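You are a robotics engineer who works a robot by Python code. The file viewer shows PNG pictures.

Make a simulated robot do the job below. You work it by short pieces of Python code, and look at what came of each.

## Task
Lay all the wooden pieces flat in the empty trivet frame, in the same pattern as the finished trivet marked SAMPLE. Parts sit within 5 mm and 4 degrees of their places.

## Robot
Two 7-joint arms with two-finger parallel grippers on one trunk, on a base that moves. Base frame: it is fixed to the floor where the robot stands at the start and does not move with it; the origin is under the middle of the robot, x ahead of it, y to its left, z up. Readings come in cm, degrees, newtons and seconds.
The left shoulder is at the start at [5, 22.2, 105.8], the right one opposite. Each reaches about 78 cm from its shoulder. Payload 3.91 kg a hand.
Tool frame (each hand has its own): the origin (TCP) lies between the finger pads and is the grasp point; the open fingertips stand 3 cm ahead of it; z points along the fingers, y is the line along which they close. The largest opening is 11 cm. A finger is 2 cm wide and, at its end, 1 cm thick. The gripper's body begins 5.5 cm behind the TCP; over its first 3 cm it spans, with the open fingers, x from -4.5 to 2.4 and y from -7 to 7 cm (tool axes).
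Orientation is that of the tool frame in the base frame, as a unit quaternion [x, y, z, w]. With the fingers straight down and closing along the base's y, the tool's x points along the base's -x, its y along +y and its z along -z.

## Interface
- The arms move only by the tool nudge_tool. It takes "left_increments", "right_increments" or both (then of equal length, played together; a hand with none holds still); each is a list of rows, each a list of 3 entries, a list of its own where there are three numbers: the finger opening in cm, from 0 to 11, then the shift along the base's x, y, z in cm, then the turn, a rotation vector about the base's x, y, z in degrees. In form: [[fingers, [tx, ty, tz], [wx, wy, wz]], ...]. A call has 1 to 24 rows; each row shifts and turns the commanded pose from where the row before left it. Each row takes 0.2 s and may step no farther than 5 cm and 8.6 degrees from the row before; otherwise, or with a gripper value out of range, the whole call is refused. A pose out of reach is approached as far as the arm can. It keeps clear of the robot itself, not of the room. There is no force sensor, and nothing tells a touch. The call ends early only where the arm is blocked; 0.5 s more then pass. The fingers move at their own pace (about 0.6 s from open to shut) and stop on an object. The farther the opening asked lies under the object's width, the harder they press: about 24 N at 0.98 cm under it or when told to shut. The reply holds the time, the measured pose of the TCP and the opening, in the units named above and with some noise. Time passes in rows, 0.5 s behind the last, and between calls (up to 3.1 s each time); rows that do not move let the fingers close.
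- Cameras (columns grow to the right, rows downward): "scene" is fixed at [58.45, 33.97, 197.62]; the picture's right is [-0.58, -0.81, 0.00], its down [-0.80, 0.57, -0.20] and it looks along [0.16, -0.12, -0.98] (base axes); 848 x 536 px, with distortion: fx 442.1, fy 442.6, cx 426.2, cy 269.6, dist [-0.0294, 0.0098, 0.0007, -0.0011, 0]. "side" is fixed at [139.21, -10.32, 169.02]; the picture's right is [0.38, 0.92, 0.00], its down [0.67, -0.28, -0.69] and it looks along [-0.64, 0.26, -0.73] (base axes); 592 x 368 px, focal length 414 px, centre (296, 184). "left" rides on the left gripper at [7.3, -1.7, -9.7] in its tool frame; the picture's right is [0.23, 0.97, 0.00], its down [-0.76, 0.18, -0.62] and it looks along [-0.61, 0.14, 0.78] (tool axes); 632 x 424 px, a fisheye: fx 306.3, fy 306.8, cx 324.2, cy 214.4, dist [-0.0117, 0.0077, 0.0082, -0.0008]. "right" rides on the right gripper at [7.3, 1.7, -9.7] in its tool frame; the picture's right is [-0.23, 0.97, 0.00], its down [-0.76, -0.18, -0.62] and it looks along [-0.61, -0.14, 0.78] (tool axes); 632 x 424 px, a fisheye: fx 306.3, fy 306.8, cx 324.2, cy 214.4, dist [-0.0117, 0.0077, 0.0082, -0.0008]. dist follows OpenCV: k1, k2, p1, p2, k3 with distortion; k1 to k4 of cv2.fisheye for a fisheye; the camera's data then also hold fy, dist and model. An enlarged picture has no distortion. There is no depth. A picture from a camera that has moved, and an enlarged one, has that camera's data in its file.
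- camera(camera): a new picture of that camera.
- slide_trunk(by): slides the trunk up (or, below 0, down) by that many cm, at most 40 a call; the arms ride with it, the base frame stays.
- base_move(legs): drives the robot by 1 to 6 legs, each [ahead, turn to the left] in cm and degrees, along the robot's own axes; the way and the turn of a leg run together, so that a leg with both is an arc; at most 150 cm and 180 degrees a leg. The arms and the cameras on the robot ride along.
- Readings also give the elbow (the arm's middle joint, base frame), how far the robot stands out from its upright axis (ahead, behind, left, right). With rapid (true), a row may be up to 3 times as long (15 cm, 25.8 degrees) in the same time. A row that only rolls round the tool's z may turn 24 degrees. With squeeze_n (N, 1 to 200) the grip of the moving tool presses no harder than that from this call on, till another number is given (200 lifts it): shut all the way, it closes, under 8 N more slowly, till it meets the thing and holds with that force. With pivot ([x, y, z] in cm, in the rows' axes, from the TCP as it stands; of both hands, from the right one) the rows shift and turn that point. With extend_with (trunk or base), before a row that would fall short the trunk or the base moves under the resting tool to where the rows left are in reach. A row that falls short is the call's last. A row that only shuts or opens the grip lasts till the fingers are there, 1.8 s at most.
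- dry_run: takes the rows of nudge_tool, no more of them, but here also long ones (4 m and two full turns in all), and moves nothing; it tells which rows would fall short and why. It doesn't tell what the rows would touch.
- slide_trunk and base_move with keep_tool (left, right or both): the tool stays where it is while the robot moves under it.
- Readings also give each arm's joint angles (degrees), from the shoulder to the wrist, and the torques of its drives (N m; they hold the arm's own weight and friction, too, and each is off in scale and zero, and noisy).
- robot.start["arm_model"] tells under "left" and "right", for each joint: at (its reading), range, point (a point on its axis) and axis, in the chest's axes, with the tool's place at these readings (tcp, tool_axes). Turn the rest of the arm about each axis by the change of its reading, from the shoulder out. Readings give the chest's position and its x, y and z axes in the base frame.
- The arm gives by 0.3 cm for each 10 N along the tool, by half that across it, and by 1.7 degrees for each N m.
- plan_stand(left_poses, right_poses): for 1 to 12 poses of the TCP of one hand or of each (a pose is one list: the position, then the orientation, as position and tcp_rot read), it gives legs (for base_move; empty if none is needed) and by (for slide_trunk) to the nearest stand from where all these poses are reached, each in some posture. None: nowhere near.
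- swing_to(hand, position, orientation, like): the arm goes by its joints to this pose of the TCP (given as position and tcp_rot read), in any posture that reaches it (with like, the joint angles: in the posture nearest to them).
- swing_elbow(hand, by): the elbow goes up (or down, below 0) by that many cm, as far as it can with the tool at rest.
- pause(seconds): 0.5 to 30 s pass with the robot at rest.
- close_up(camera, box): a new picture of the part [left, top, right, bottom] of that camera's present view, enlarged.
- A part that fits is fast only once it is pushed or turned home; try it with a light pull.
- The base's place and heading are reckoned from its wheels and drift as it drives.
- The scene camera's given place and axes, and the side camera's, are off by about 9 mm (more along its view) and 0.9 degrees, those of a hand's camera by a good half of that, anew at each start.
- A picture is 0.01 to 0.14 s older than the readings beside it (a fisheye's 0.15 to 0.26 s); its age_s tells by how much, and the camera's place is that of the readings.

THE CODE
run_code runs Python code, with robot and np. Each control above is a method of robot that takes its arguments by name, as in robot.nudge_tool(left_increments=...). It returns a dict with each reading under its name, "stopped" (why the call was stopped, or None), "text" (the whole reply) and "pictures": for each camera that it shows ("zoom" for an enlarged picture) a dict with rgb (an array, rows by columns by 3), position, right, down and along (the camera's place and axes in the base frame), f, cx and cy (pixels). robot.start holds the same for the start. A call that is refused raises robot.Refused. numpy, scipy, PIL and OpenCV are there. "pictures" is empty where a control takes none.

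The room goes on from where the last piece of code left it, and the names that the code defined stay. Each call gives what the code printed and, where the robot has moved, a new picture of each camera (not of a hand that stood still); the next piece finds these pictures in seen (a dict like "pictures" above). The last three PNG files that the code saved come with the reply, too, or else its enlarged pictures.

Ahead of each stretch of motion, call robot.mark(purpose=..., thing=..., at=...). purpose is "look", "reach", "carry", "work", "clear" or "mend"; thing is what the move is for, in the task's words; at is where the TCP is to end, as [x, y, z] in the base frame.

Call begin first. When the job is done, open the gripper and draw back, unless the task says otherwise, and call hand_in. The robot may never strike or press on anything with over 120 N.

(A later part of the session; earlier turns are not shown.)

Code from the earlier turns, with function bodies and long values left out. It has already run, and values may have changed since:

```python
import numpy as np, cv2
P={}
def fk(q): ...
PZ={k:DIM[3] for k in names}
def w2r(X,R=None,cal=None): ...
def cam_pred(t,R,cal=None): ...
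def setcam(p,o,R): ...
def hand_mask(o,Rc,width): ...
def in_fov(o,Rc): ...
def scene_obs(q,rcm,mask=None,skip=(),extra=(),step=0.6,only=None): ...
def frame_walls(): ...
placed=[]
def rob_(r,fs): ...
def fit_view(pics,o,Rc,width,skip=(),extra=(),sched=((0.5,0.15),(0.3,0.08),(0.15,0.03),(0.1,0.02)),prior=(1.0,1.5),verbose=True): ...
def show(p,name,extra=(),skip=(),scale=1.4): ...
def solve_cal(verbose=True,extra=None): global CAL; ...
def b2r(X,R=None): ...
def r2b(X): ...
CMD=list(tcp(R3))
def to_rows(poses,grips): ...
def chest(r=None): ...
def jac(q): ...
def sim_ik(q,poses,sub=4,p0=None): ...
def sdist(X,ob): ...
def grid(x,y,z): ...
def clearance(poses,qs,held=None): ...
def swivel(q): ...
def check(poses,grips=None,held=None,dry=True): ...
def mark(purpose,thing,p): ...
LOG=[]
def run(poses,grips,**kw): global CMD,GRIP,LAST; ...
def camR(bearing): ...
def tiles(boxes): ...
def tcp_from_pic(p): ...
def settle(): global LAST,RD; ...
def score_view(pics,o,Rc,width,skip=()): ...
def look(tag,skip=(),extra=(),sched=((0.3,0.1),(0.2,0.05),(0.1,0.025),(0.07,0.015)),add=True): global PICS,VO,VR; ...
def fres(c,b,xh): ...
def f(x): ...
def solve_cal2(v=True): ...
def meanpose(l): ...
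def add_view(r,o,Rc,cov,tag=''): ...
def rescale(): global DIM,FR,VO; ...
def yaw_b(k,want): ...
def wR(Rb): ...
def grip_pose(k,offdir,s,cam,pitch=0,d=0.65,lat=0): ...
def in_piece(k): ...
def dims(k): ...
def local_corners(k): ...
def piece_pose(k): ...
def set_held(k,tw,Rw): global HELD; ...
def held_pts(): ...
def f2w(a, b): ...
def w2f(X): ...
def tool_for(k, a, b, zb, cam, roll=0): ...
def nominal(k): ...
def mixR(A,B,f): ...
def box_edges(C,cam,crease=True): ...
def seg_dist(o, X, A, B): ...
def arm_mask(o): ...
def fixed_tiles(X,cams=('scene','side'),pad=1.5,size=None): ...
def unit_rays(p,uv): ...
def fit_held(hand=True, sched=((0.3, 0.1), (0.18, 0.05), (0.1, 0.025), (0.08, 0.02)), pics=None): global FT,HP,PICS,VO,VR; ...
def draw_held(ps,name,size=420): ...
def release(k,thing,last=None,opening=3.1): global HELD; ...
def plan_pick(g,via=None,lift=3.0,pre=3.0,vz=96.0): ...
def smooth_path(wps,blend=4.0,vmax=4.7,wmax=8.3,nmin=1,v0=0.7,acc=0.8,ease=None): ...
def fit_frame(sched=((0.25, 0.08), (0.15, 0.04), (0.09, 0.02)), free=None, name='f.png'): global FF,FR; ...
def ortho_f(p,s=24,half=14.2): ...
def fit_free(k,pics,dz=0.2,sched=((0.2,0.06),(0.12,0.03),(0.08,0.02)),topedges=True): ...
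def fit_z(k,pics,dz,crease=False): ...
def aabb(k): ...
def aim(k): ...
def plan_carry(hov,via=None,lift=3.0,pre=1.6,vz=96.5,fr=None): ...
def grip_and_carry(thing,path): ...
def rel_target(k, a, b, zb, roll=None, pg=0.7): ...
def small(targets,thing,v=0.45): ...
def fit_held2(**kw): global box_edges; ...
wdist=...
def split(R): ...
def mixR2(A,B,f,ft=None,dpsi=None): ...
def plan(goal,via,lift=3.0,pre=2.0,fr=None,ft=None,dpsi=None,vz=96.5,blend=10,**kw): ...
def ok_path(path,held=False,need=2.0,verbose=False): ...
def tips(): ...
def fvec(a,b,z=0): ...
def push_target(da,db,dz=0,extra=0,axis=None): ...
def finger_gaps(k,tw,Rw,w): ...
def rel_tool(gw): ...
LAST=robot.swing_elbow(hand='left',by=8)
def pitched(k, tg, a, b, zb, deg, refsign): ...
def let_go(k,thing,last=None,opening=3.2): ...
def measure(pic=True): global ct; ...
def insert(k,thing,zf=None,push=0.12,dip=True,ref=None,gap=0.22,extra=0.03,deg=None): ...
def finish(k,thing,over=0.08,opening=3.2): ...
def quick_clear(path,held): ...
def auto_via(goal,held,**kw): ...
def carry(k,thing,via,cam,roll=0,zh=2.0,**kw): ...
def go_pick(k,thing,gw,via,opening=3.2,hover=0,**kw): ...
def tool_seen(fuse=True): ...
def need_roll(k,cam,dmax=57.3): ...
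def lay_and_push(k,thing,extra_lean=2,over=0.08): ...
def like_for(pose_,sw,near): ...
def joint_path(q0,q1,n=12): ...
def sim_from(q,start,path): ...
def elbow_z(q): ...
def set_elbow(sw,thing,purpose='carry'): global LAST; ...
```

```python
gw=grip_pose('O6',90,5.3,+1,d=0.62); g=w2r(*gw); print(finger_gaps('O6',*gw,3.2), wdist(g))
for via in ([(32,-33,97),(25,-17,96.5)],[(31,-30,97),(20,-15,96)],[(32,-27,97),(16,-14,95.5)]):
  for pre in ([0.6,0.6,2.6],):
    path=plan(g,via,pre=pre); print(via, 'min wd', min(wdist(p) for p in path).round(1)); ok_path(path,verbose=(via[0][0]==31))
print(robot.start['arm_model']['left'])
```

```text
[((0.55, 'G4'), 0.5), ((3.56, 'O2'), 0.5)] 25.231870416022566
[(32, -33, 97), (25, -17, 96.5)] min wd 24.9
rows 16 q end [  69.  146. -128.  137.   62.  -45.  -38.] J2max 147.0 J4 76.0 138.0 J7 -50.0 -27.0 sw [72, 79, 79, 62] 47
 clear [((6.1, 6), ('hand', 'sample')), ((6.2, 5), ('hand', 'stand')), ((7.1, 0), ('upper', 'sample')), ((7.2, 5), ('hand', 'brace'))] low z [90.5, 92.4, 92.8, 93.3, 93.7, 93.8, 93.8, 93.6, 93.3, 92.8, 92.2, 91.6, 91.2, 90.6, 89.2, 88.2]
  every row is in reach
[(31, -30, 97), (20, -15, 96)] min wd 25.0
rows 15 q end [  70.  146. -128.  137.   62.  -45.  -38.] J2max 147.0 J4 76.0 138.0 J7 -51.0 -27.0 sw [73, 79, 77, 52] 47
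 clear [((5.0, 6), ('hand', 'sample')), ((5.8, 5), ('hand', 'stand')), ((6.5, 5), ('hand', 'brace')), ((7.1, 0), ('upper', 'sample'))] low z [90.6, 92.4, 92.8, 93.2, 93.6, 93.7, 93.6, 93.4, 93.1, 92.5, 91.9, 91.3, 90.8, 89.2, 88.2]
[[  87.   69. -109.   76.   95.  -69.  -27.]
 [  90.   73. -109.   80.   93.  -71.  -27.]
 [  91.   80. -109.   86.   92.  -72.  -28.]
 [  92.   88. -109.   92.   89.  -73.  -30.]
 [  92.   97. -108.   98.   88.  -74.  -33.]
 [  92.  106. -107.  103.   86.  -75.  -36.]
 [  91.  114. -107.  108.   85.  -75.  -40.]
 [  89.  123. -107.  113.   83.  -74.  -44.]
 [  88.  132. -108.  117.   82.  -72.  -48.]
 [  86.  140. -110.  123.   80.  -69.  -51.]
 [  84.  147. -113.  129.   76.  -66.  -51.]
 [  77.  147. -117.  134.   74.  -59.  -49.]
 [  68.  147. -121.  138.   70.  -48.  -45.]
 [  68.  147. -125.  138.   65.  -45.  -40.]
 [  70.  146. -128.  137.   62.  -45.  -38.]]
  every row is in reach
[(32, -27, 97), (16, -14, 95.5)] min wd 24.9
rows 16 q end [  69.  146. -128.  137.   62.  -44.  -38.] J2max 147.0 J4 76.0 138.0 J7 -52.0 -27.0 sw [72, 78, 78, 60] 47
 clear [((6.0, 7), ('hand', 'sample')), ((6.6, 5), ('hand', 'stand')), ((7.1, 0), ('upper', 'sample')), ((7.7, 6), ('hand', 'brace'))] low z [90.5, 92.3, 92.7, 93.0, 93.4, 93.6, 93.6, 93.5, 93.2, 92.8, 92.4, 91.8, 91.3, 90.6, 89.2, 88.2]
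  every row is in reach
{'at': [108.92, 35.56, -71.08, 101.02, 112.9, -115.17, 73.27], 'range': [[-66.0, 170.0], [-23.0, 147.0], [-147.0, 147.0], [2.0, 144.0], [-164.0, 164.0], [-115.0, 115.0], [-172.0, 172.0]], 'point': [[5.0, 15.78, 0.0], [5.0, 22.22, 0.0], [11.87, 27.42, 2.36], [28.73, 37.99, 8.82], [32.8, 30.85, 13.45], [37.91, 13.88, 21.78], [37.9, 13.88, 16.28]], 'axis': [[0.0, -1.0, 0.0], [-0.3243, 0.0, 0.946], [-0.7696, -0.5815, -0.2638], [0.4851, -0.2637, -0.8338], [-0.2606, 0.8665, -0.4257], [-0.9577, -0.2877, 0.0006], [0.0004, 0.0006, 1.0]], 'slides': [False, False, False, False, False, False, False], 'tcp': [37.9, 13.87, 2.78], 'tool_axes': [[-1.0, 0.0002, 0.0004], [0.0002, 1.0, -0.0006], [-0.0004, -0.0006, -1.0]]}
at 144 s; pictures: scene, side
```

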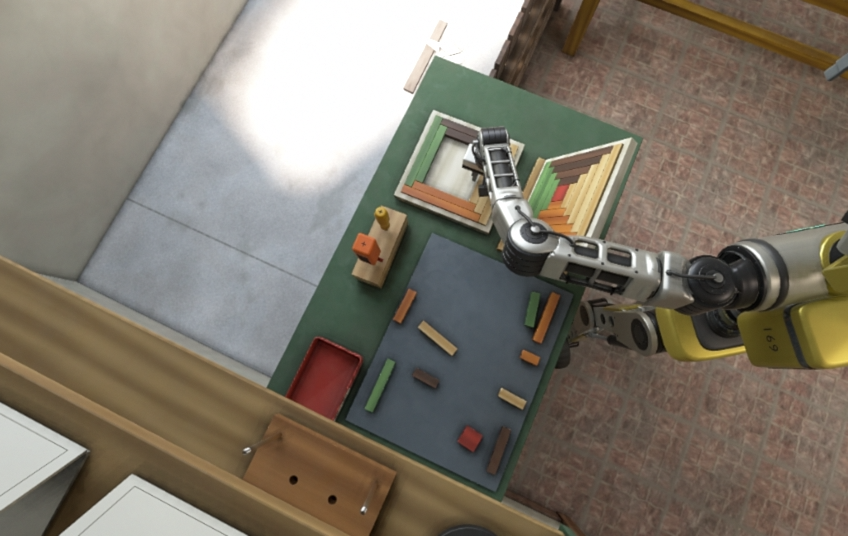

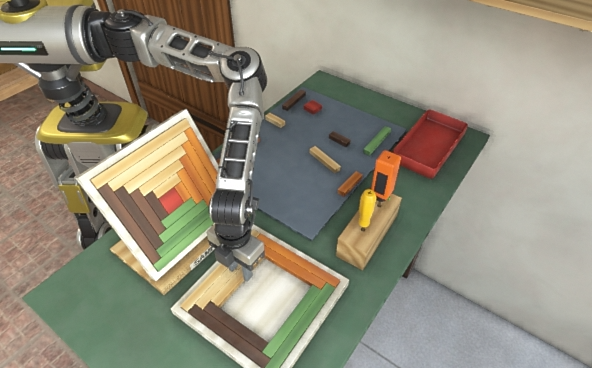

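```python
go_pick('O6','third orange strip',gw,[(32,-30,97),(20,-15,96)],hover=1.2,pre=[0.5,0.3,1.4])
```

```text
finger gaps [((0.55, 'G4'), 0.5), ((3.56, 'O2'), 0.5)] wrist 24.6
rows 15 q end [  67.  147. -125.  138.   64.  -44.  -39.] J2max 147.0 J4 76.0 138.0 J7 -51.0 -27.0 sw [73, 79, 78, 56] 47
 clear [((5.6, 6), ('hand', 'sample')), ((6.2, 5), ('hand', 'stand')), ((7.1, 0), ('upper', 'sample')), ((7.1, 5), ('hand', 'brace'))] low z [90.6, 92.4, 92.8, 93.2, 93.6, 93.7, 93.6, 93.4, 93.1, 92.6, 92.0, 91.5, 91.1, 90.4, 89.4]
  every row is in reach
at [  5.92 -15.17  92.51] err [-0.07  0.08  0.1 ] [ 0.34 -0.33 -0.12] w 3.16 q [61.8, 144.6, -124.5, 138.4, 62.9, -39.6, -35.7] sw 41 chest z 123.7 t 147.9
view n 91 med 0.0072 inl 0.85 d [-0.05   0.246 -0.048] [-0.299 -0.983 -0.371] sd [0.103 0.05  0.072 0.197 0.48  0.094]
cal t [ 0.648 -0.389 -0.463] psi -0.152 s -0.0022 he [-0.432 -0.381  0.374] [-0.382 -0.464 -0.023]
   O6 at [ 0.033  0.182 -0.135 -0.628 -0.656 -0.245]
O6 tip along/lat/z [ 5.387 -0.178  0.663] yaw -0.21 tilt [-0.224 -0.552]
[((0.6, 'G4'), 0.66), ((3.46, 'O2'), 0.3)]
frame moved [0. 0.] -0.0
   C11 off [-0.01  -0.053] yaw 0.02
   O10 off [ 0.041 -0.01 ] yaw 0.15
   G10 off [ 0.054 -0.03 ] yaw 0.07
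   B9 off [ 0.023 -0.066] yaw 0.02
   C9 off [-0.063 -0.044] yaw 0.12
   O8 off [-0.036  0.093] yaw 0.03
   G8 off [0.116 0.005] yaw -0.09
   B7 off [-0.014 -0.03 ] yaw 0.24
   C7 off [-0.074  0.031] yaw 0.04
at 148 s; pictures: scene, left, side, f.png
```

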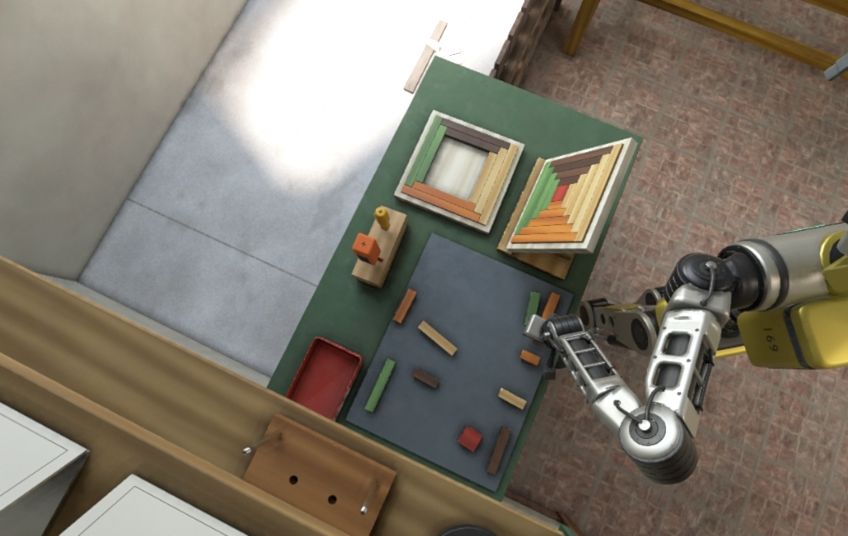

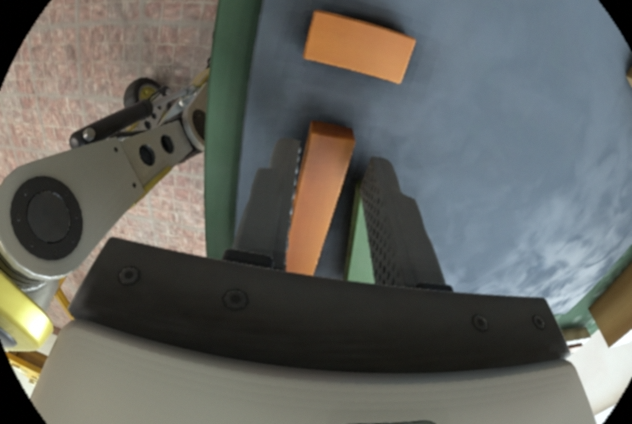

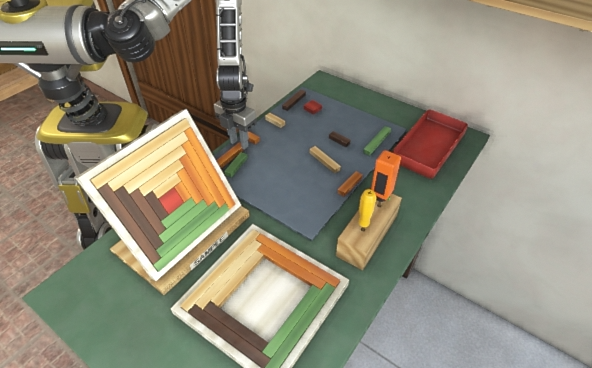

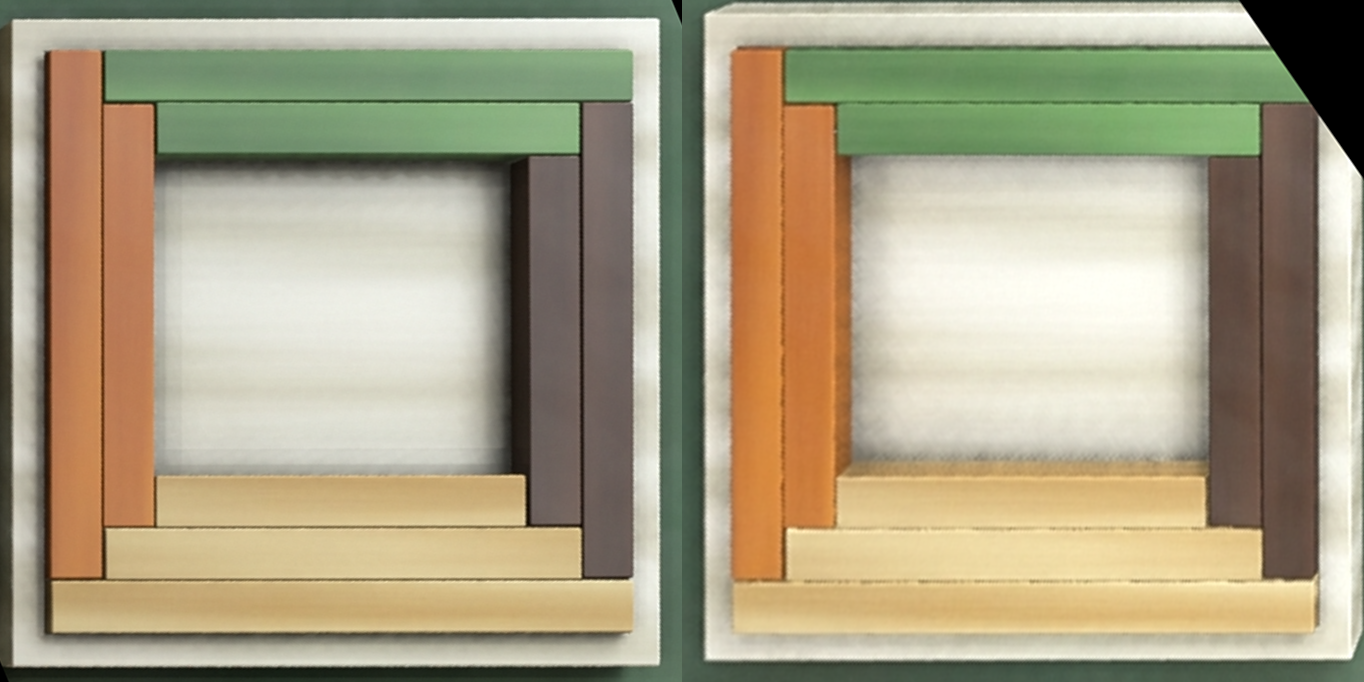

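```python
def descend(k,thing,gw,opening=3.2):
    tg=rel_tool(gw); p0,R0=CMD; mid=(np.r_[tg[0][:2],(p0[2]+tg[0][2])/2+0.15],tg[1])
    mark('reach',thing,tg[0]); run([mid,tg],[opening]*2); settle(); look(k+' at',skip=tuple(placed)); solve_cal2(1); in_piece(k); print(finger_gaps(k,*tool_seen(),LAST['left_width']))
descend('O6','third orange strip',gw)
k='O6'; set_held(k,*tool_seen()); t,out,lo,hi=aim(k); hov=w2r(*tool_for(k,*(t-0.3*out),2.0,180,0)); fin=w2r(*tool_for(k,*t,0.3,180,0)); print(HELD['c'],r2b(hov[0]),wdist(hov))
for via in ([(20,-12,96),(33,-27,97)],[(22,-8,96),(34,-25,97)],[(25,-14,96),(36,-30,97)]):
    path=plan(hov,via,lift=[0.8,0.6,2.6],pre=1.6); print(via); ok_path(path+[fin],True,verbose=(via[0][0]==20))
```

```text
at [  5.89 -15.29  91.22] err [0.03 0.12 0.09] [ 0.61 -0.22 -0.17] w 3.16 q [61.3, 140.5, -127.3, 137.1, 57.7, -37.4, -29.7] sw 38 chest z 123.84 t 149.2
view n 72 med 0.0072 inl 0.88 d [-0.012  0.107 -0.053] [ 0.26  -0.75  -0.465] sd [0.192 0.111 0.093 0.496 0.952 0.114]
cal t [ 0.643 -0.389 -0.459] psi -0.155 s -0.0022 he [-0.431 -0.379  0.374] [-0.379 -0.466 -0.013]
   O6 at [-0.035  0.084 -0.167 -0.35  -0.529 -0.293]
O6 tip along/lat/z [ 5.267  0.003 -0.656] yaw -0.17 tilt [ 0.296 -0.339]
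[((0.52, 'G4'), 0.48), ((3.58, 'O2'), 0.48)]
O6 nominal [1.102 6.611] room a 0.987 1.251 b -6.655 6.744 aim [1.119 6.744]
[-5.267  0.     3.042] [[ 37.61  -41.468  93.646]] 49.357456961582876
[(20, -12, 96), (33, -27, 97)]
rows 17 q end [ 58.  74. -74.  72.  87. -73.  53.] J2max 143.0 J4 72.0 138.0 J7 -38.0 54.0 sw [37, 48, 62, 81, 82] 82
 clear [((4.1, 9), ('piece', 'block')), ((4.7, 0), ('piece', 'stand')), ((6.7, 16), ('upper', 'sample')), ((7.3, 3), ('piece', 'sample'))] low z [88.5, 90.1, 90.6, 91.3, 91.9, 92.3, 92.6, 92.8, 92.9, 92.9, 92.6, 92.2, 91.9, 91.6, 90.9, 89.8, 88.1]
[[  58.  142. -124.  138.   63.  -36.  -33.]
 [  55.  143. -118.  137.   72.  -36.  -37.]
 [  54.  141. -113.  132.   81.  -38.  -38.]
 [  56.  138. -108.  124.   90.  -42.  -37.]
 [  56.  134. -104.  118.   95.  -46.  -32.]
 [  56.  129.  -99.  113.   98.  -50.  -24.]
 [  56.  123.  -94.  109.   99.  -53.  -13.]
 [  55.  117.  -89.  105.   98.  -57.   -1.]
 [  55.  110.  -84.  100.   98.  -62.   10.]
 [  55.  103.  -80.   95.   96.  -66.   20.]
 [  56.   96.  -76.   90.   94.  -70.   31.]
 [  57.   89.  -74.   86.   91.  -73.   40.]
 [  59.   83.  -73.   81.   89.  -75.   47.]
 [  60.   79.  -73.   77.   87.  -77.   51.]
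 [  60.   76.  -73.   74.   87.  -77.   54.]
 [  60.   75.  -73.   73.   87.  -76.   54.]
 [  58.   74.  -74.   72.   87.  -73.   53.]]
  every row is in reach
[(22, -8, 96), (34, -25, 97)]
rows 17 q end [ 56.  74. -71.  72.  86. -74.  53.] J2max 143.0 J4 72.0 138.0 J7 -44.0 54.0 sw [37, 46, 59, 81, 83] 83
 clear [((2.6, 9), ('piece', 'block')), ((4.7, 0), ('piece', 'stand')), ((6.6, 16), ('upper', 'sample')), ((6.8, 9), ('piece', 'yellow'))] low z [88.5, 90.1, 90.6, 91.2, 91.7, 92.2, 92.5, 92.8, 92.9, 92.9, 92.6, 92.2, 91.9, 91.6, 90.9, 89.8, 88.1]
  every row is in reach
[(25, -14, 96), (36, -30, 97)]
rows 17 q end [ 60.  74. -77.  72.  88. -73.  53.] J2max 143.0 J4 72.0 138.0 J7 -37.0 54.0 sw [37, 50, 64, 81, 81] 81
 clear [((2.6, 9), ('piece', 'block')), ((4.7, 0), ('piece', 'stand')), ((6.0, 3), ('piece', 'sample')), ((6.8, 16), ('upper', 'sample'))] low z [88.5, 90.0, 90.5, 91.0, 91.5, 91.9, 92.3, 92.6, 92.8, 93.0, 92.9, 92.5, 92.0, 91.7, 90.9, 89.8, 88.1]
  every row is in reach
at 150 s; pictures: scene, left, side, 788_zoom.png, 789_zoom.png, 790_zoom.png
```

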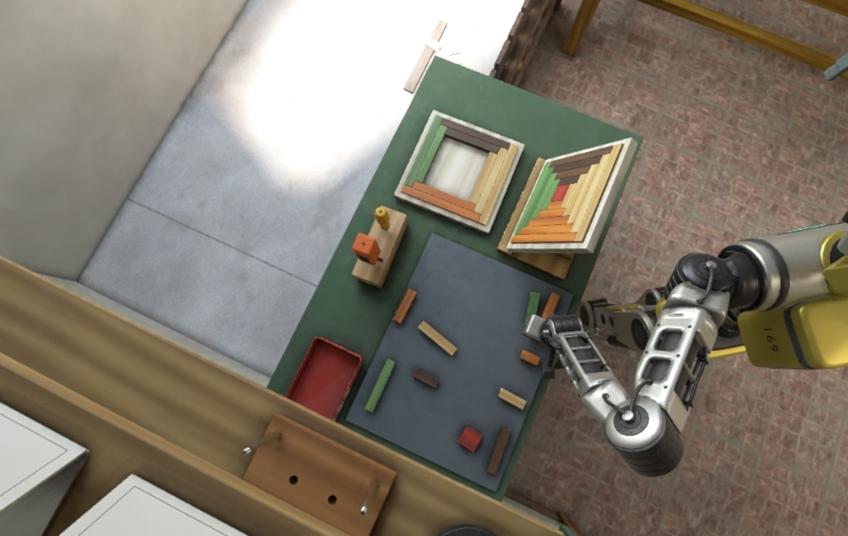

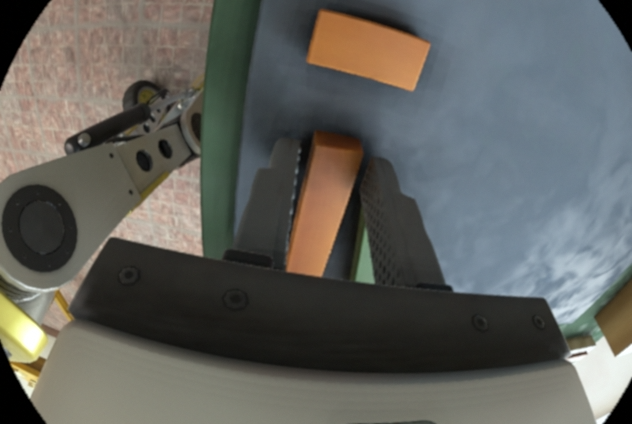

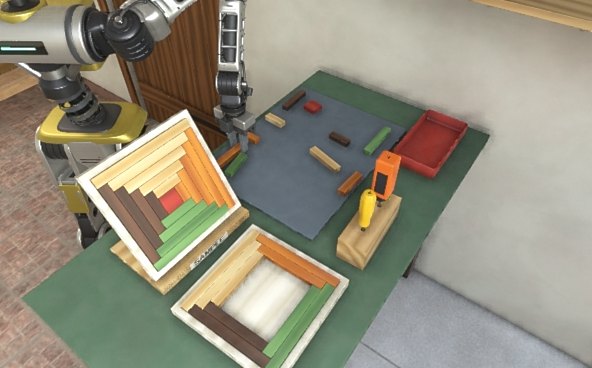

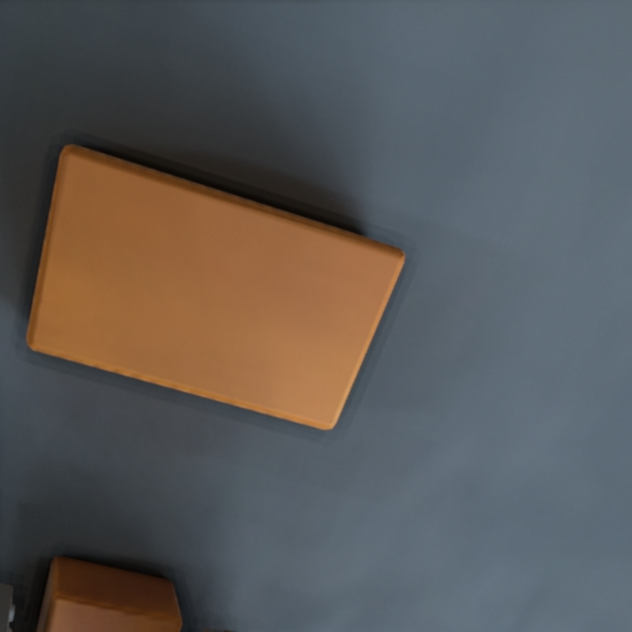

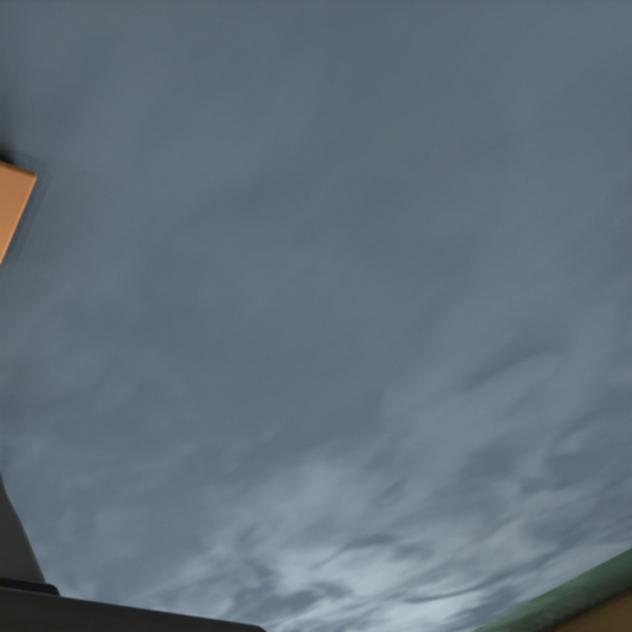

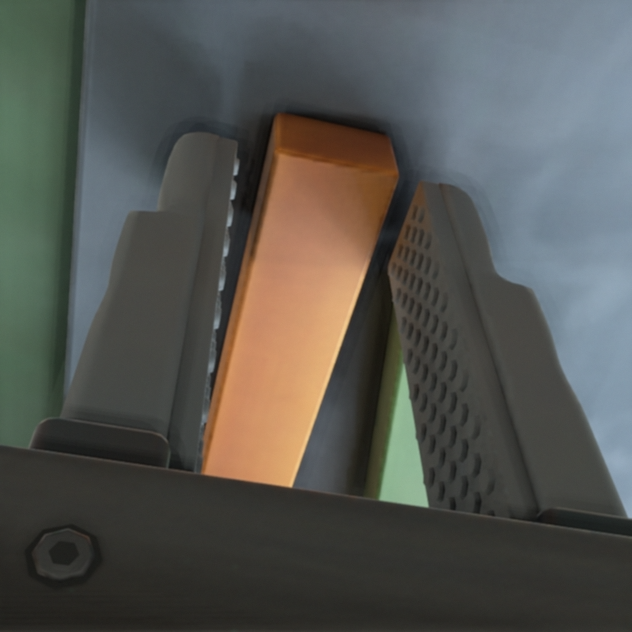

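```python
carry('O6','third orange strip',[(20,-12,96.3),(32,-27,97)],180,lift=[0.0,0.7,3.0])
```

```text
O6 nominal [1.102 6.611] room a 0.987 1.251 b -6.655 6.744 aim [1.119 6.744]
held [-5.267  0.     3.042] wrist 49.4 49.7
rows 17 q end [ 57.  74. -72.  72.  86. -74.  53.] J2max 144.0 J4 72.0 138.0 J7 -38.0 54.0 sw [37, 47, 61, 81, 82] 82
 clear [((4.7, 0), ('piece', 'stand')), ((4.7, 10), ('piece', 'block')), ((6.6, 16), ('upper', 'sample')), ((7.4, 3), ('piece', 'sample'))] low z [88.5, 90.4, 90.9, 91.6, 92.1, 92.5, 92.7, 92.9, 93.0, 92.9, 92.6, 92.2, 91.9, 91.6, 90.9, 89.8, 88.1]
  every row is in reach
at [  5.92 -15.31  91.21] err [0.06 0.12 0.09] [ 0.17  0.16 -0.22] w 2.08 q [60.7, 140.1, -126.8, 136.8, 59.1, -37.0, -30.5] sw 37 chest z 123.83 t 150.2
at [ 37.65 -41.45  93.51] err [ 0.02  0.04 -0.14] [ 0.36  0.28 -0.27] w 2.08 q [42.9, 71.9, -49.7, 72.8, 78.9, -81.8, 53.1] sw 93 chest z 123.82 t 153.9
fixed (120, 0.009) hand (33, 0.004) static (211, 0.009) {'scs': 39, 'sce': 10, 'sis': 61, 'sie': 10, 'has': 10, 'hae': 23}
 cam d [-0.028 -0.008  0.044] [-0.079 -0.07   0.004]  in hand [-5.273 -0.026  3.05 ] d [-0.005 -0.026  0.007] rot [-0.144  0.193 -0.161]  sd [0.009 0.009 0.015]
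 centre [1.098 6.43  2.655] nominal [1.102 6.611] yaw -0.1 bottom z [1.949 1.894 1.911 1.966] a range -5.49 7.69 b range 5.33 7.53
at 154 s; pictures: scene, left, side, a.png, b.png
```

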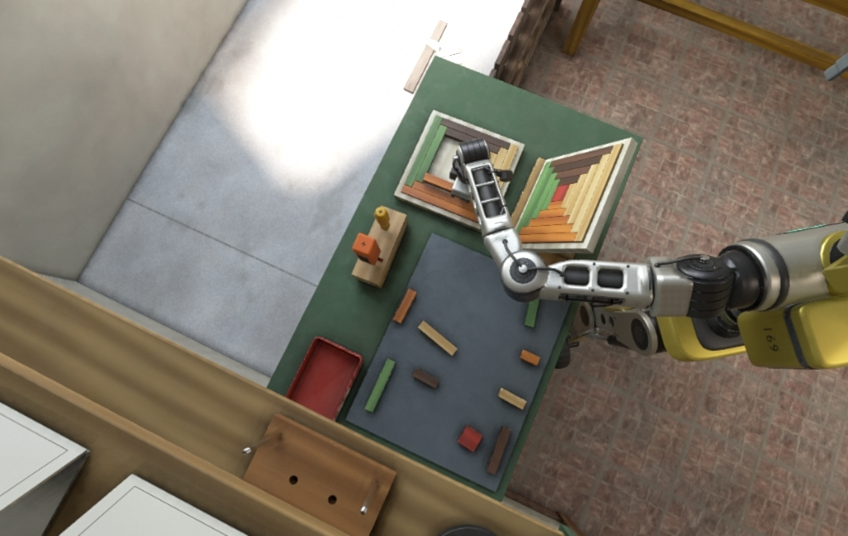

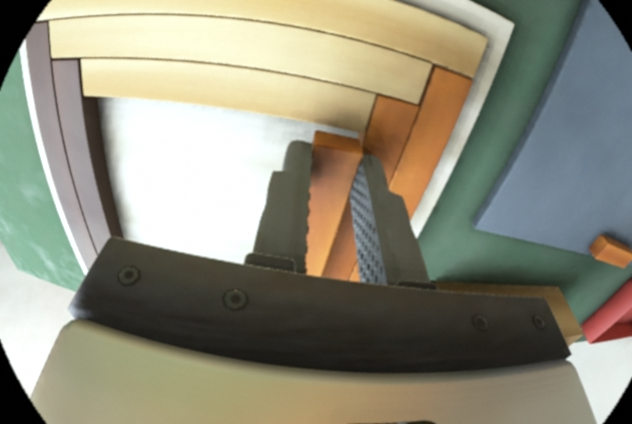

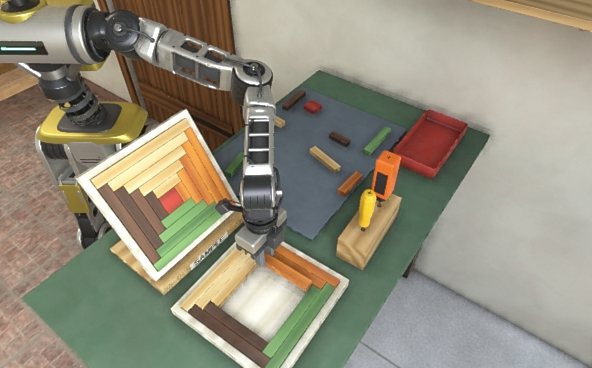

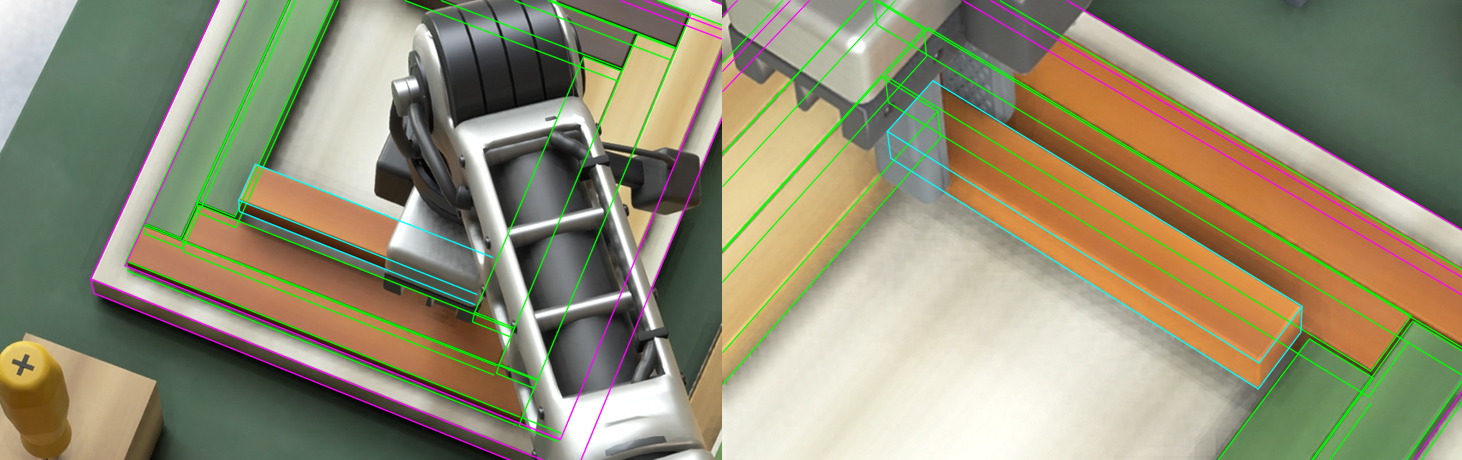

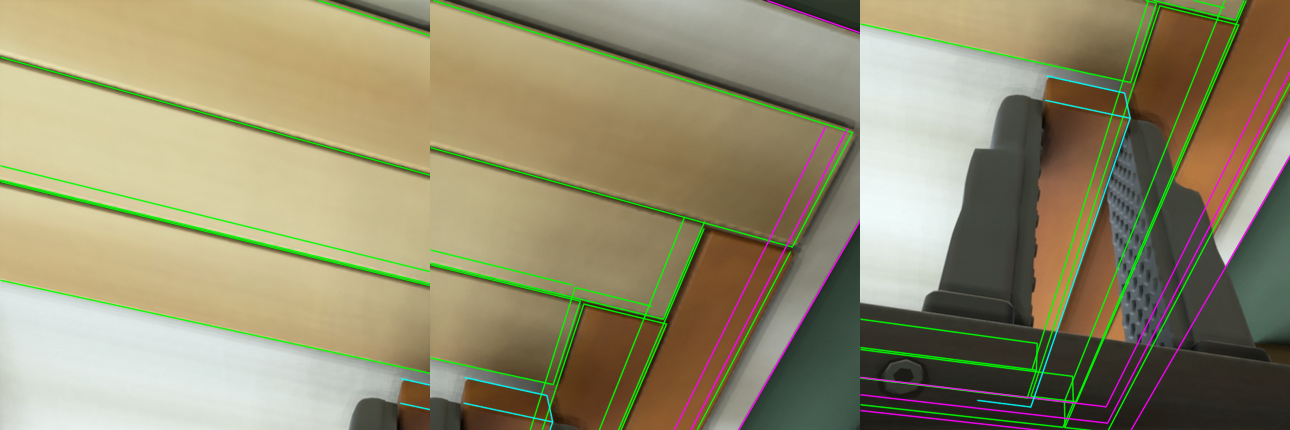

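```python
insert('O6','third orange strip',ref=-1,extra=0.03,push=0.03)
```

```text
O6 nominal [1.102 6.611] room a 0.987 1.251 b -6.655 6.744 aim [1.119 6.744]
zf 0.85 ref -1
at [ 37.68 -41.23  92.49] err [ 0.18 -0.01 -0.06] [ 0.26  0.45 -0.26] w 2.08 q [41.8, 71.7, -49.8, 72.1, 79.0, -80.3, 52.7] sw 92 chest z 123.82 t 155.8
fixed (90, 0.01) hand (10, 0.008) static (190, 0.013) {'scs': 17, 'sce': 9, 'sis': 61, 'sie': 3, 'has': 10}
 cam d [-0.06   0.058  0.073] [-0.059 -0.076  0.023]  in hand [-5.252 -0.029  3.066] d [ 0.021 -0.003  0.016] rot [-0.295 -0.029 -0.077]  sd [0.016 0.014 0.025]
 centre [1.141 6.716 1.639] nominal [1.102 6.611] yaw -0.06 bottom z [0.903 0.902 0.925 0.926] a range -5.45 7.73 b range 5.62 7.81
at 156 s; pictures: scene, left, side, a.png, b.png
```

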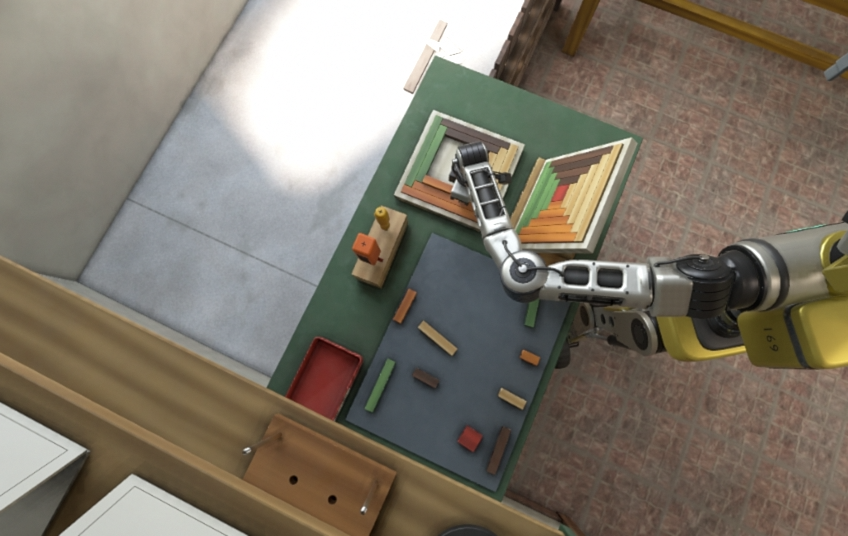

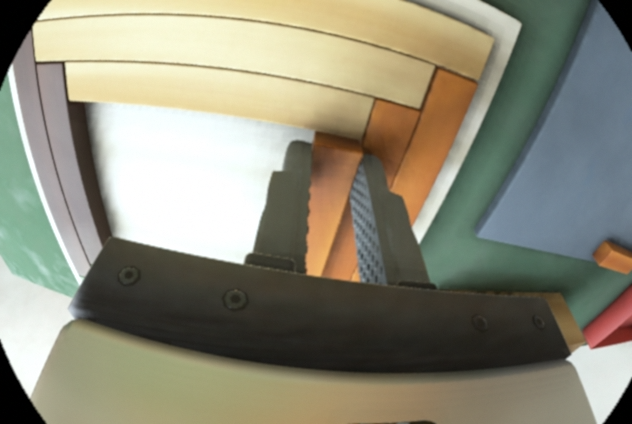

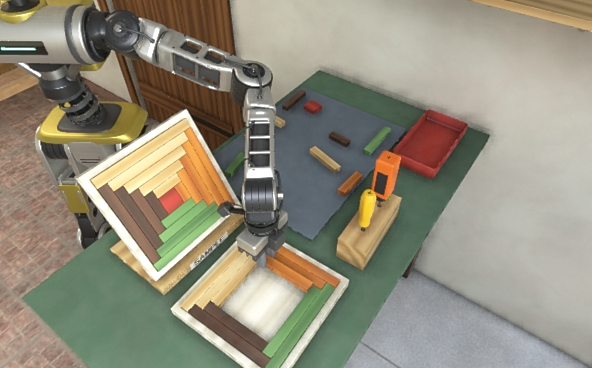

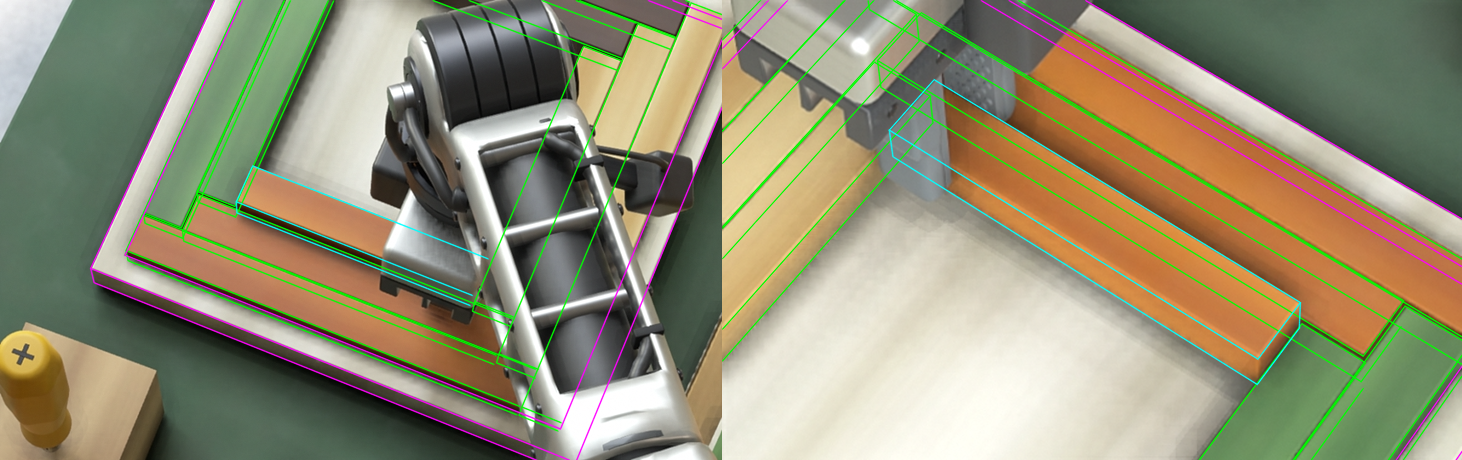

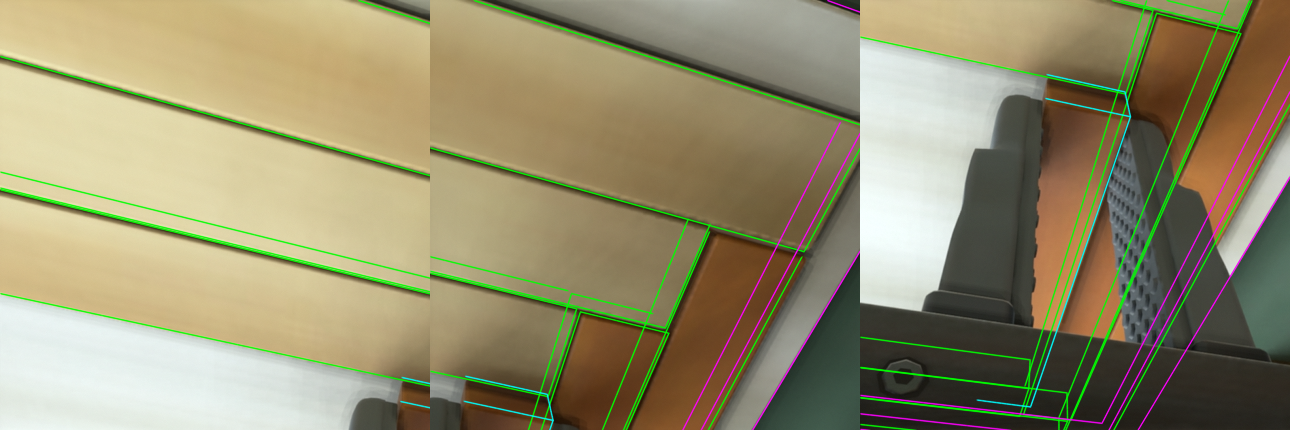

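```python
finish('O6','third orange strip',over=0.0)
k='G6'; print(k, r2b(w2r(np.r_[P[k][:2],PZ[k]])).round(2), round(yaw_b(k,-90),1), PZ[k])
for s in (4.5,5.0,5.3):
    for pitch in (-14,10,12,14,16):
        gw=grip_pose(k,-90,s,+1,pitch=pitch,d=0.55); g=w2r(*gw); set_held(k,*gw)
        t=np.array([6.72,-1.1])
        print(s,pitch,r2b(g[0])[0].round(1), round(wdist(g),1), [round(wdist(w2r(*tool_for(k,*t,0.2,90,r_))),1) for r_ in (0,3,5,7,9)])
HELD=None
```

```text
O6 nominal [1.102 6.611] room a 0.987 1.251 b -6.655 6.744 aim [1.119 6.744]
gap 0.028
O6 nominal [1.102 6.611] room a 0.987 1.251 b -6.655 6.744 aim [1.119 6.744]
at [ 37.68 -41.21  92.5 ] err [ 0.17  0.01 -0.05] [ 0.15  0.42 -0.26] w 3.17 q [41.7, 71.7, -49.8, 72.1, 79.0, -80.3, 52.7] sw 92 chest z 123.82 t 156.8
G6 [[36.81 11.88 88.83]] -89.4 88.83497881794175
4.5 -14 [36.8  8.1 91.2] 64.2 [np.float64(62.4), np.float64(61.3), np.float64(60.6), np.float64(59.9), np.float64(59.2)]
4.5 10 [36.9  6.9 91.2] 58.5 [np.float64(59.8), np.float64(58.7), np.float64(57.9), np.float64(57.2), np.float64(56.4)]
4.5 12 [36.9  6.8 91.2] 58.1 [np.float64(59.7), np.float64(58.5), np.float64(57.8), np.float64(57.1), np.float64(56.3)]
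4.5 14 [36.9  6.7 91.2] 57.8 [np.float64(59.6), np.float64(58.5), np.float64(57.7), np.float64(57.0), np.float64(56.3)]
4.5 16 [36.9  6.6 91.2] 57.4 [np.float64(59.5), np.float64(58.4), np.float64(57.7), np.float64(56.9), np.float64(56.2)]
5.0 -14 [36.9  7.6 91.2] 63.9 [np.float64(62.2), np.float64(61.1), np.float64(60.4), np.float64(59.7), np.float64(59.0)]
5.0 10 [36.9  6.4 91.2] 58.2 [np.float64(59.7), np.float64(58.6), np.float64(57.8), np.float64(57.1), np.float64(56.3)]
5.0 12 [36.9  6.3 91.2] 57.8 [np.float64(59.6), np.float64(58.5), np.float64(57.7), np.float64(57.0), np.float64(56.3)]
5.0 14 [36.9  6.2 91.2] 57.5 [np.float64(59.5), np.float64(58.4), np.float64(57.6), np.float64(56.9), np.float64(56.2)]
5.0 16 [36.9  6.1 91.2] 57.1 [np.float64(59.4), np.float64(58.3), np.float64(57.6), np.float64(56.8), np.float64(56.1)]
5.3 -14 [36.9  7.3 91.2] 63.7 [np.float64(62.1), np.float64(61.0), np.float64(60.3), np.float64(59.6), np.float64(58.9)]
5.3 10 [36.9  6.1 91.2] 58.1 [np.float64(59.6), np.float64(58.5), np.float64(57.7), np.float64(57.0), np.float64(56.3)]
5.3 12 [36.9  6.  91.2] 57.7 [np.float64(59.5), np.float64(58.4), np.float64(57.7), np.float64(56.9), np.float64(56.2)]
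5.3 14 [36.9  5.9 91.2] 57.3 [np.float64(59.4), np.float64(58.3), np.float64(57.6), np.float64(56.8), np.float64(56.1)]
5.3 16 [36.9  5.8 91.2] 57.0 [np.float64(59.4), np.float64(58.3), np.float64(57.5), np.float64(56.8), np.float64(56.1)]
at 157 s; pictures: scene, left, side
```

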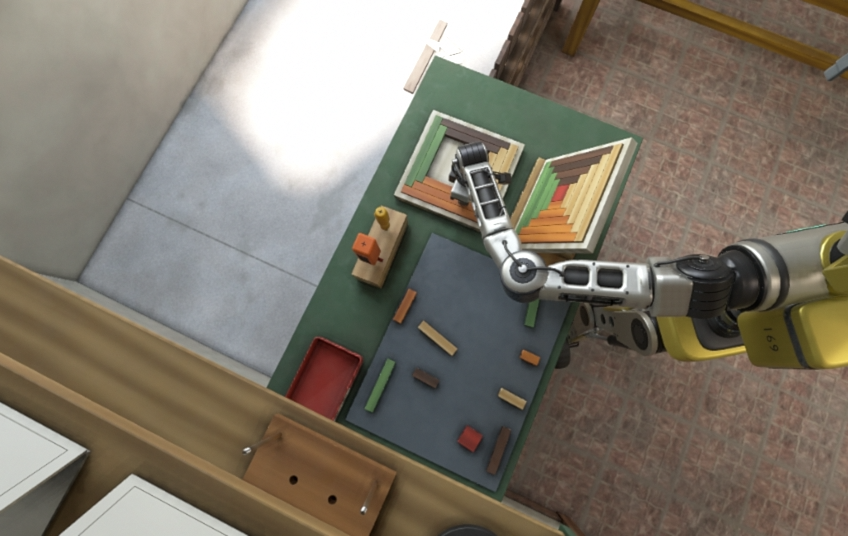

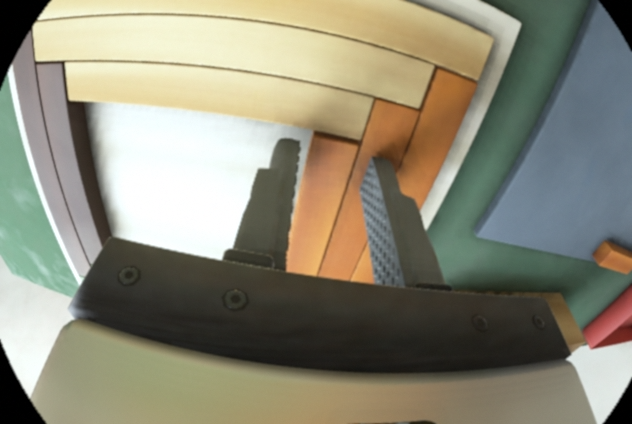

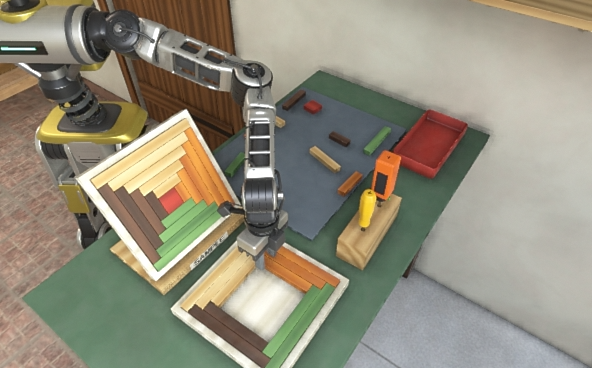

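```python
gw=grip_pose('G6',-90,5.0,+1,pitch=15,d=0.55); g=w2r(*gw); print(wdist(g), finger_gaps('G6',*gw,3.2))
for via in ([(35,-25,97)],[(33,-22,96.5)],[(36,-20,96.5)]):
    path=plan(g,via,pre=[0,-0.7,2.8]); print(via,max(wdist(p) for p in path).round(1)); ok_path(path,verbose=via[0][0]==35)
```

```text
57.30745923066935 [((3.52, 'B3'), 0.5), ((7.72, 'B3'), 0.5)]
[(35, -25, 97)] 57.3
rows 16 q end [  32.   91. -116.   33.  156.  -52.   68.] J2max 111.0 J4 33.0 91.0 J7 54.0 81.0 sw [92, 65, 41, 24] 6
 clear [((2.7, 15), ('hand', 'tray')), ((4.0, 8), ('hand', 'orange')), ((6.3, 0), ('upper', 'sample')), ((6.9, 6), ('hand', 'yellow'))] low z [90.8, 92.6, 92.9, 93.2, 93.5, 93.5, 93.3, 93.0, 92.5, 92.1, 91.7, 91.4, 91.1, 90.6, 89.0, 88.0]
[[  42.   73.  -49.   74.   80.  -81.   54.]
 [  42.   77.  -49.   77.   81.  -82.   56.]
 [  37.   83.  -49.   82.   85.  -77.   62.]
 [  33.   92.  -52.   87.   90.  -71.   68.]
 [  30.  100.  -57.   90.   95.  -64.   73.]
 [  29.  105.  -62.   91.   99.  -58.   76.]
 [  29.  109.  -67.   90.  102.  -54.   79.]
 [  29.  110.  -72.   86.  106.  -51.   80.]
 [  29.  111.  -77.   82.  110.  -49.   81.]
 [  29.  110.  -82.   76.  115.  -48.   81.]
 [  30.  108.  -87.   68.  120.  -48.   81.]
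 [  31.  106.  -93.   60.  126.  -49.   79.]
 [  33.  102.  -98.   51.  133.  -51.   77.]
 [  34.   98. -105.   42.  140.  -52.   75.]
 [  34.   94. -112.   36.  149.  -52.   71.]
 [  32.   91. -116.   33.  156.  -52.   68.]]
  every row is in reach
[(33, -22, 96.5)] 57.3
rows 16 q end [  34.   91. -117.   33.  156.  -52.   68.] J2max 113.0 J4 33.0 94.0 J7 54.0 83.0 sw [92, 63, 39, 25] 6
 clear [((2.7, 15), ('hand', 'tray')), ((5.4, 8), ('hand', 'orange')), ((6.3, 0), ('upper', 'sample')), ((8.2, 9), ('wrist', 'orange'))] low z [90.8, 92.6, 92.7, 92.9, 93.0, 93.1, 93.0, 92.8, 92.4, 92.0, 91.7, 91.3, 91.1, 90.6, 89.0, 88.0]
  every row is in reach
[(36, -20, 96.5)] 57.3
rows 16 q end [  31.   91. -115.   33.  156.  -52.   68.] J2max 110.0 J4 33.0 87.0 J7 54.0 80.0 sw [92, 66, 41, 24] 6
 clear [((2.7, 15), ('hand', 'tray')), ((3.5, 8), ('hand', 'orange')), ((6.0, 6), ('hand', 'yellow')), ((6.3, 0), ('upper', 'sample'))] low z [90.8, 92.6, 92.7, 92.8, 93.0, 93.1, 93.0, 92.8, 92.5, 92.1, 91.7, 91.4, 91.1, 90.6, 89.0, 88.0]
  every row is in reach
at 157 s; pictures: scene, side
```

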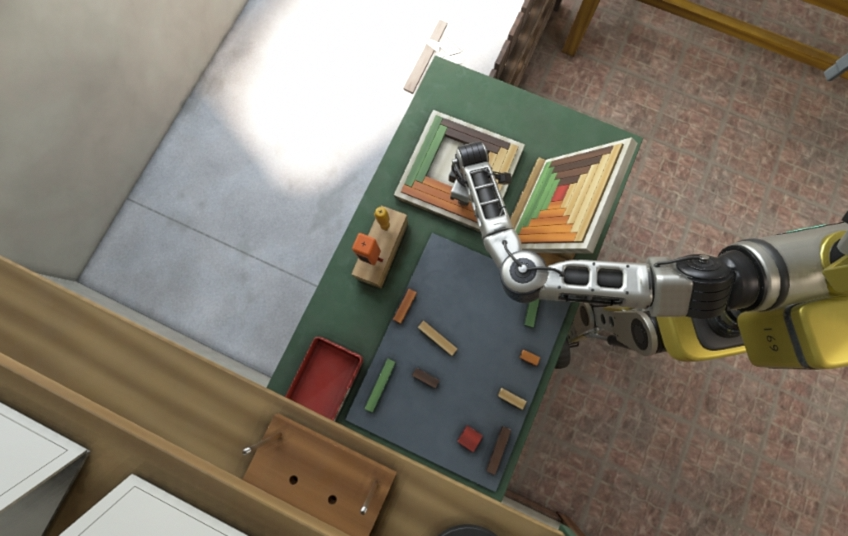

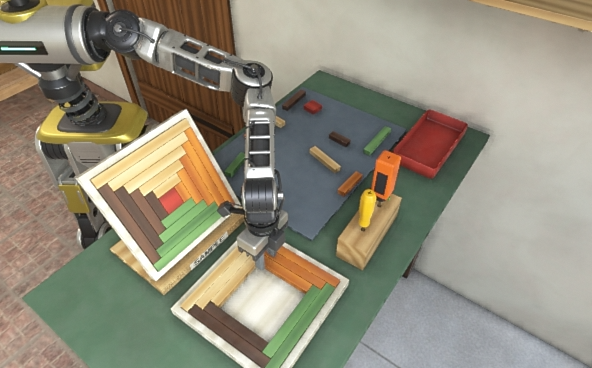

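```python
def elb(q):
    c,Rc=chest(); _,_,pts,_=fk(q); return r2b(Rc.apply(pts)+c)[[1,3,5]].round(1).tolist()
q=np.array(LAST['left_joint angles']); print(elb(q))
for sw in (100,92,85,80,75,70,60):
    q1=like_for(tuple(CMD),sw,q+[20,0,-20,0,0,0,0]); print(sw,q1.round(0),elb(q1))
for q0,c0,ps,q1 in LOG[-40:]:
    if len(ps)>10:
        qs=sim_from(q0,ps) if False else None
        print(np.round(q0),int(swivel(q0)),'->',np.round(q1),int(swivel(q1)),r2b(ps[-1][0])[0].round(0))
```

```text
[[-9.0, -30.0, 124.4], [18.4, -20.6, 117.1], [37.8, -41.3, 111.6]]
100 [ 32.  69. -34.  73.  73. -84.  52.] [[-9.0, -30.0, 124.4], [17.8, -20.3, 115.2], [37.6, -41.1, 111.6]]
92 [ 41.  72. -50.  73.  79. -79.  53.] [[-9.0, -30.0, 124.4], [18.4, -20.3, 117.3], [37.6, -41.1, 111.6]]
85 [ 53.  75. -67.  73.  85. -75.  54.] [[-9.0, -30.0, 124.4], [18.8, -20.4, 119.2], [37.6, -41.1, 111.6]]
80 [ 64.  75. -82.  73.  89. -72.  54.] [[-9.0, -30.0, 124.4], [19.1, -20.7, 120.5], [37.6, -41.1, 111.6]]
75 [ 76.  75. -97.  73.  93. -69.  54.] [[-9.0, -30.0, 124.4], [19.4, -21.0, 121.8], [37.6, -41.1, 111.6]]
70 [  87.   75. -112.   73.   97.  -66.   54.] [[-9.0, -30.0, 124.4], [19.7, -21.5, 123.1], [37.6, -41.1, 111.6]]
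60 [ 103.   71. -136.   73.  105.  -60.   52.] [[-9.0, -30.0, 124.4], [20.0, -22.8, 125.5], [37.6, -41.1, 111.6]]
[  84.  143. -122.   76.  106.  -57.  -18.] 57 -> [ 65.  72. -74.  78.  86. -77.  61.] 88 [ 36. -47.  96.]
[  83.   42. -116.   35.  118.  -64.   45.] 62 -> [ 102.  106. -125.   75.   93.  -66.  -66.] 72 [ 36. -17.  91.]
[ 102.  106. -125.   75.   93.  -66.  -66.] 72 -> [  96.   71. -120.   83.   95.  -66.  -24.] 69 [ 33. -46.  94.]
[  94.   70. -120.   83.   95.  -64.  -23.] 68 -> [ 101.  122. -124.  114.   74.  -71.   67.] 80 [ 23. -23.  91.]
[ 101.  122. -124.  114.   74.  -71.   67.] 80 -> [  94.   70. -124.   58.  108.  -66.   41.] 62 [ 42. -39.  94.]
[  90.   71. -119.   59.  106.  -65.   41.] 63 -> [  79.  142. -119.  105.   89.  -54.    5.] 59 [17. -5. 91.]
[  80.  142. -119.  105.   89.  -54.    6.] 59 -> [ 70.  58. -82.  40.  80. -64. 131.] 85 [ 49. -45.  94.]
[ 68.  55. -81.  35.  79. -60. 129.] 84 -> [  61.  143. -133.   96.  125.  -32.  -21.] 27 [ 9.  5. 91.]
[  91.  128. -106.   93.   88.  -75.   22.] 79 -> [  82.   44. -104.   36.  103.  -74.   48.] 72 [ 40. -56.  94.]
[  80.   42. -104.   36.  102.  -72.   50.] 72 -> [ 108.  126. -118.   38.   94.  -74.  -30.] 80 [26. 13. 91.]
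[ 108.  126. -118.   38.   94.  -74.  -30.] 80 -> [  88.   69. -110.   75.   95.  -69.  -28.] 72 [ 36. -47.  94.]
[  86.   69. -109.   75.   95.  -67.  -28.] 71 -> [  62.  145. -124.  138.   63.  -40.  -36.] 41 [  6. -15.  92.]
[  61.  140. -127.  137.   59.  -37.  -30.] 37 -> [ 43.  72. -50.  73.  79. -82.  53.] 93 [ 38. -41.  94.]
at 157 s; pictures: none, as the robot has not moved
```

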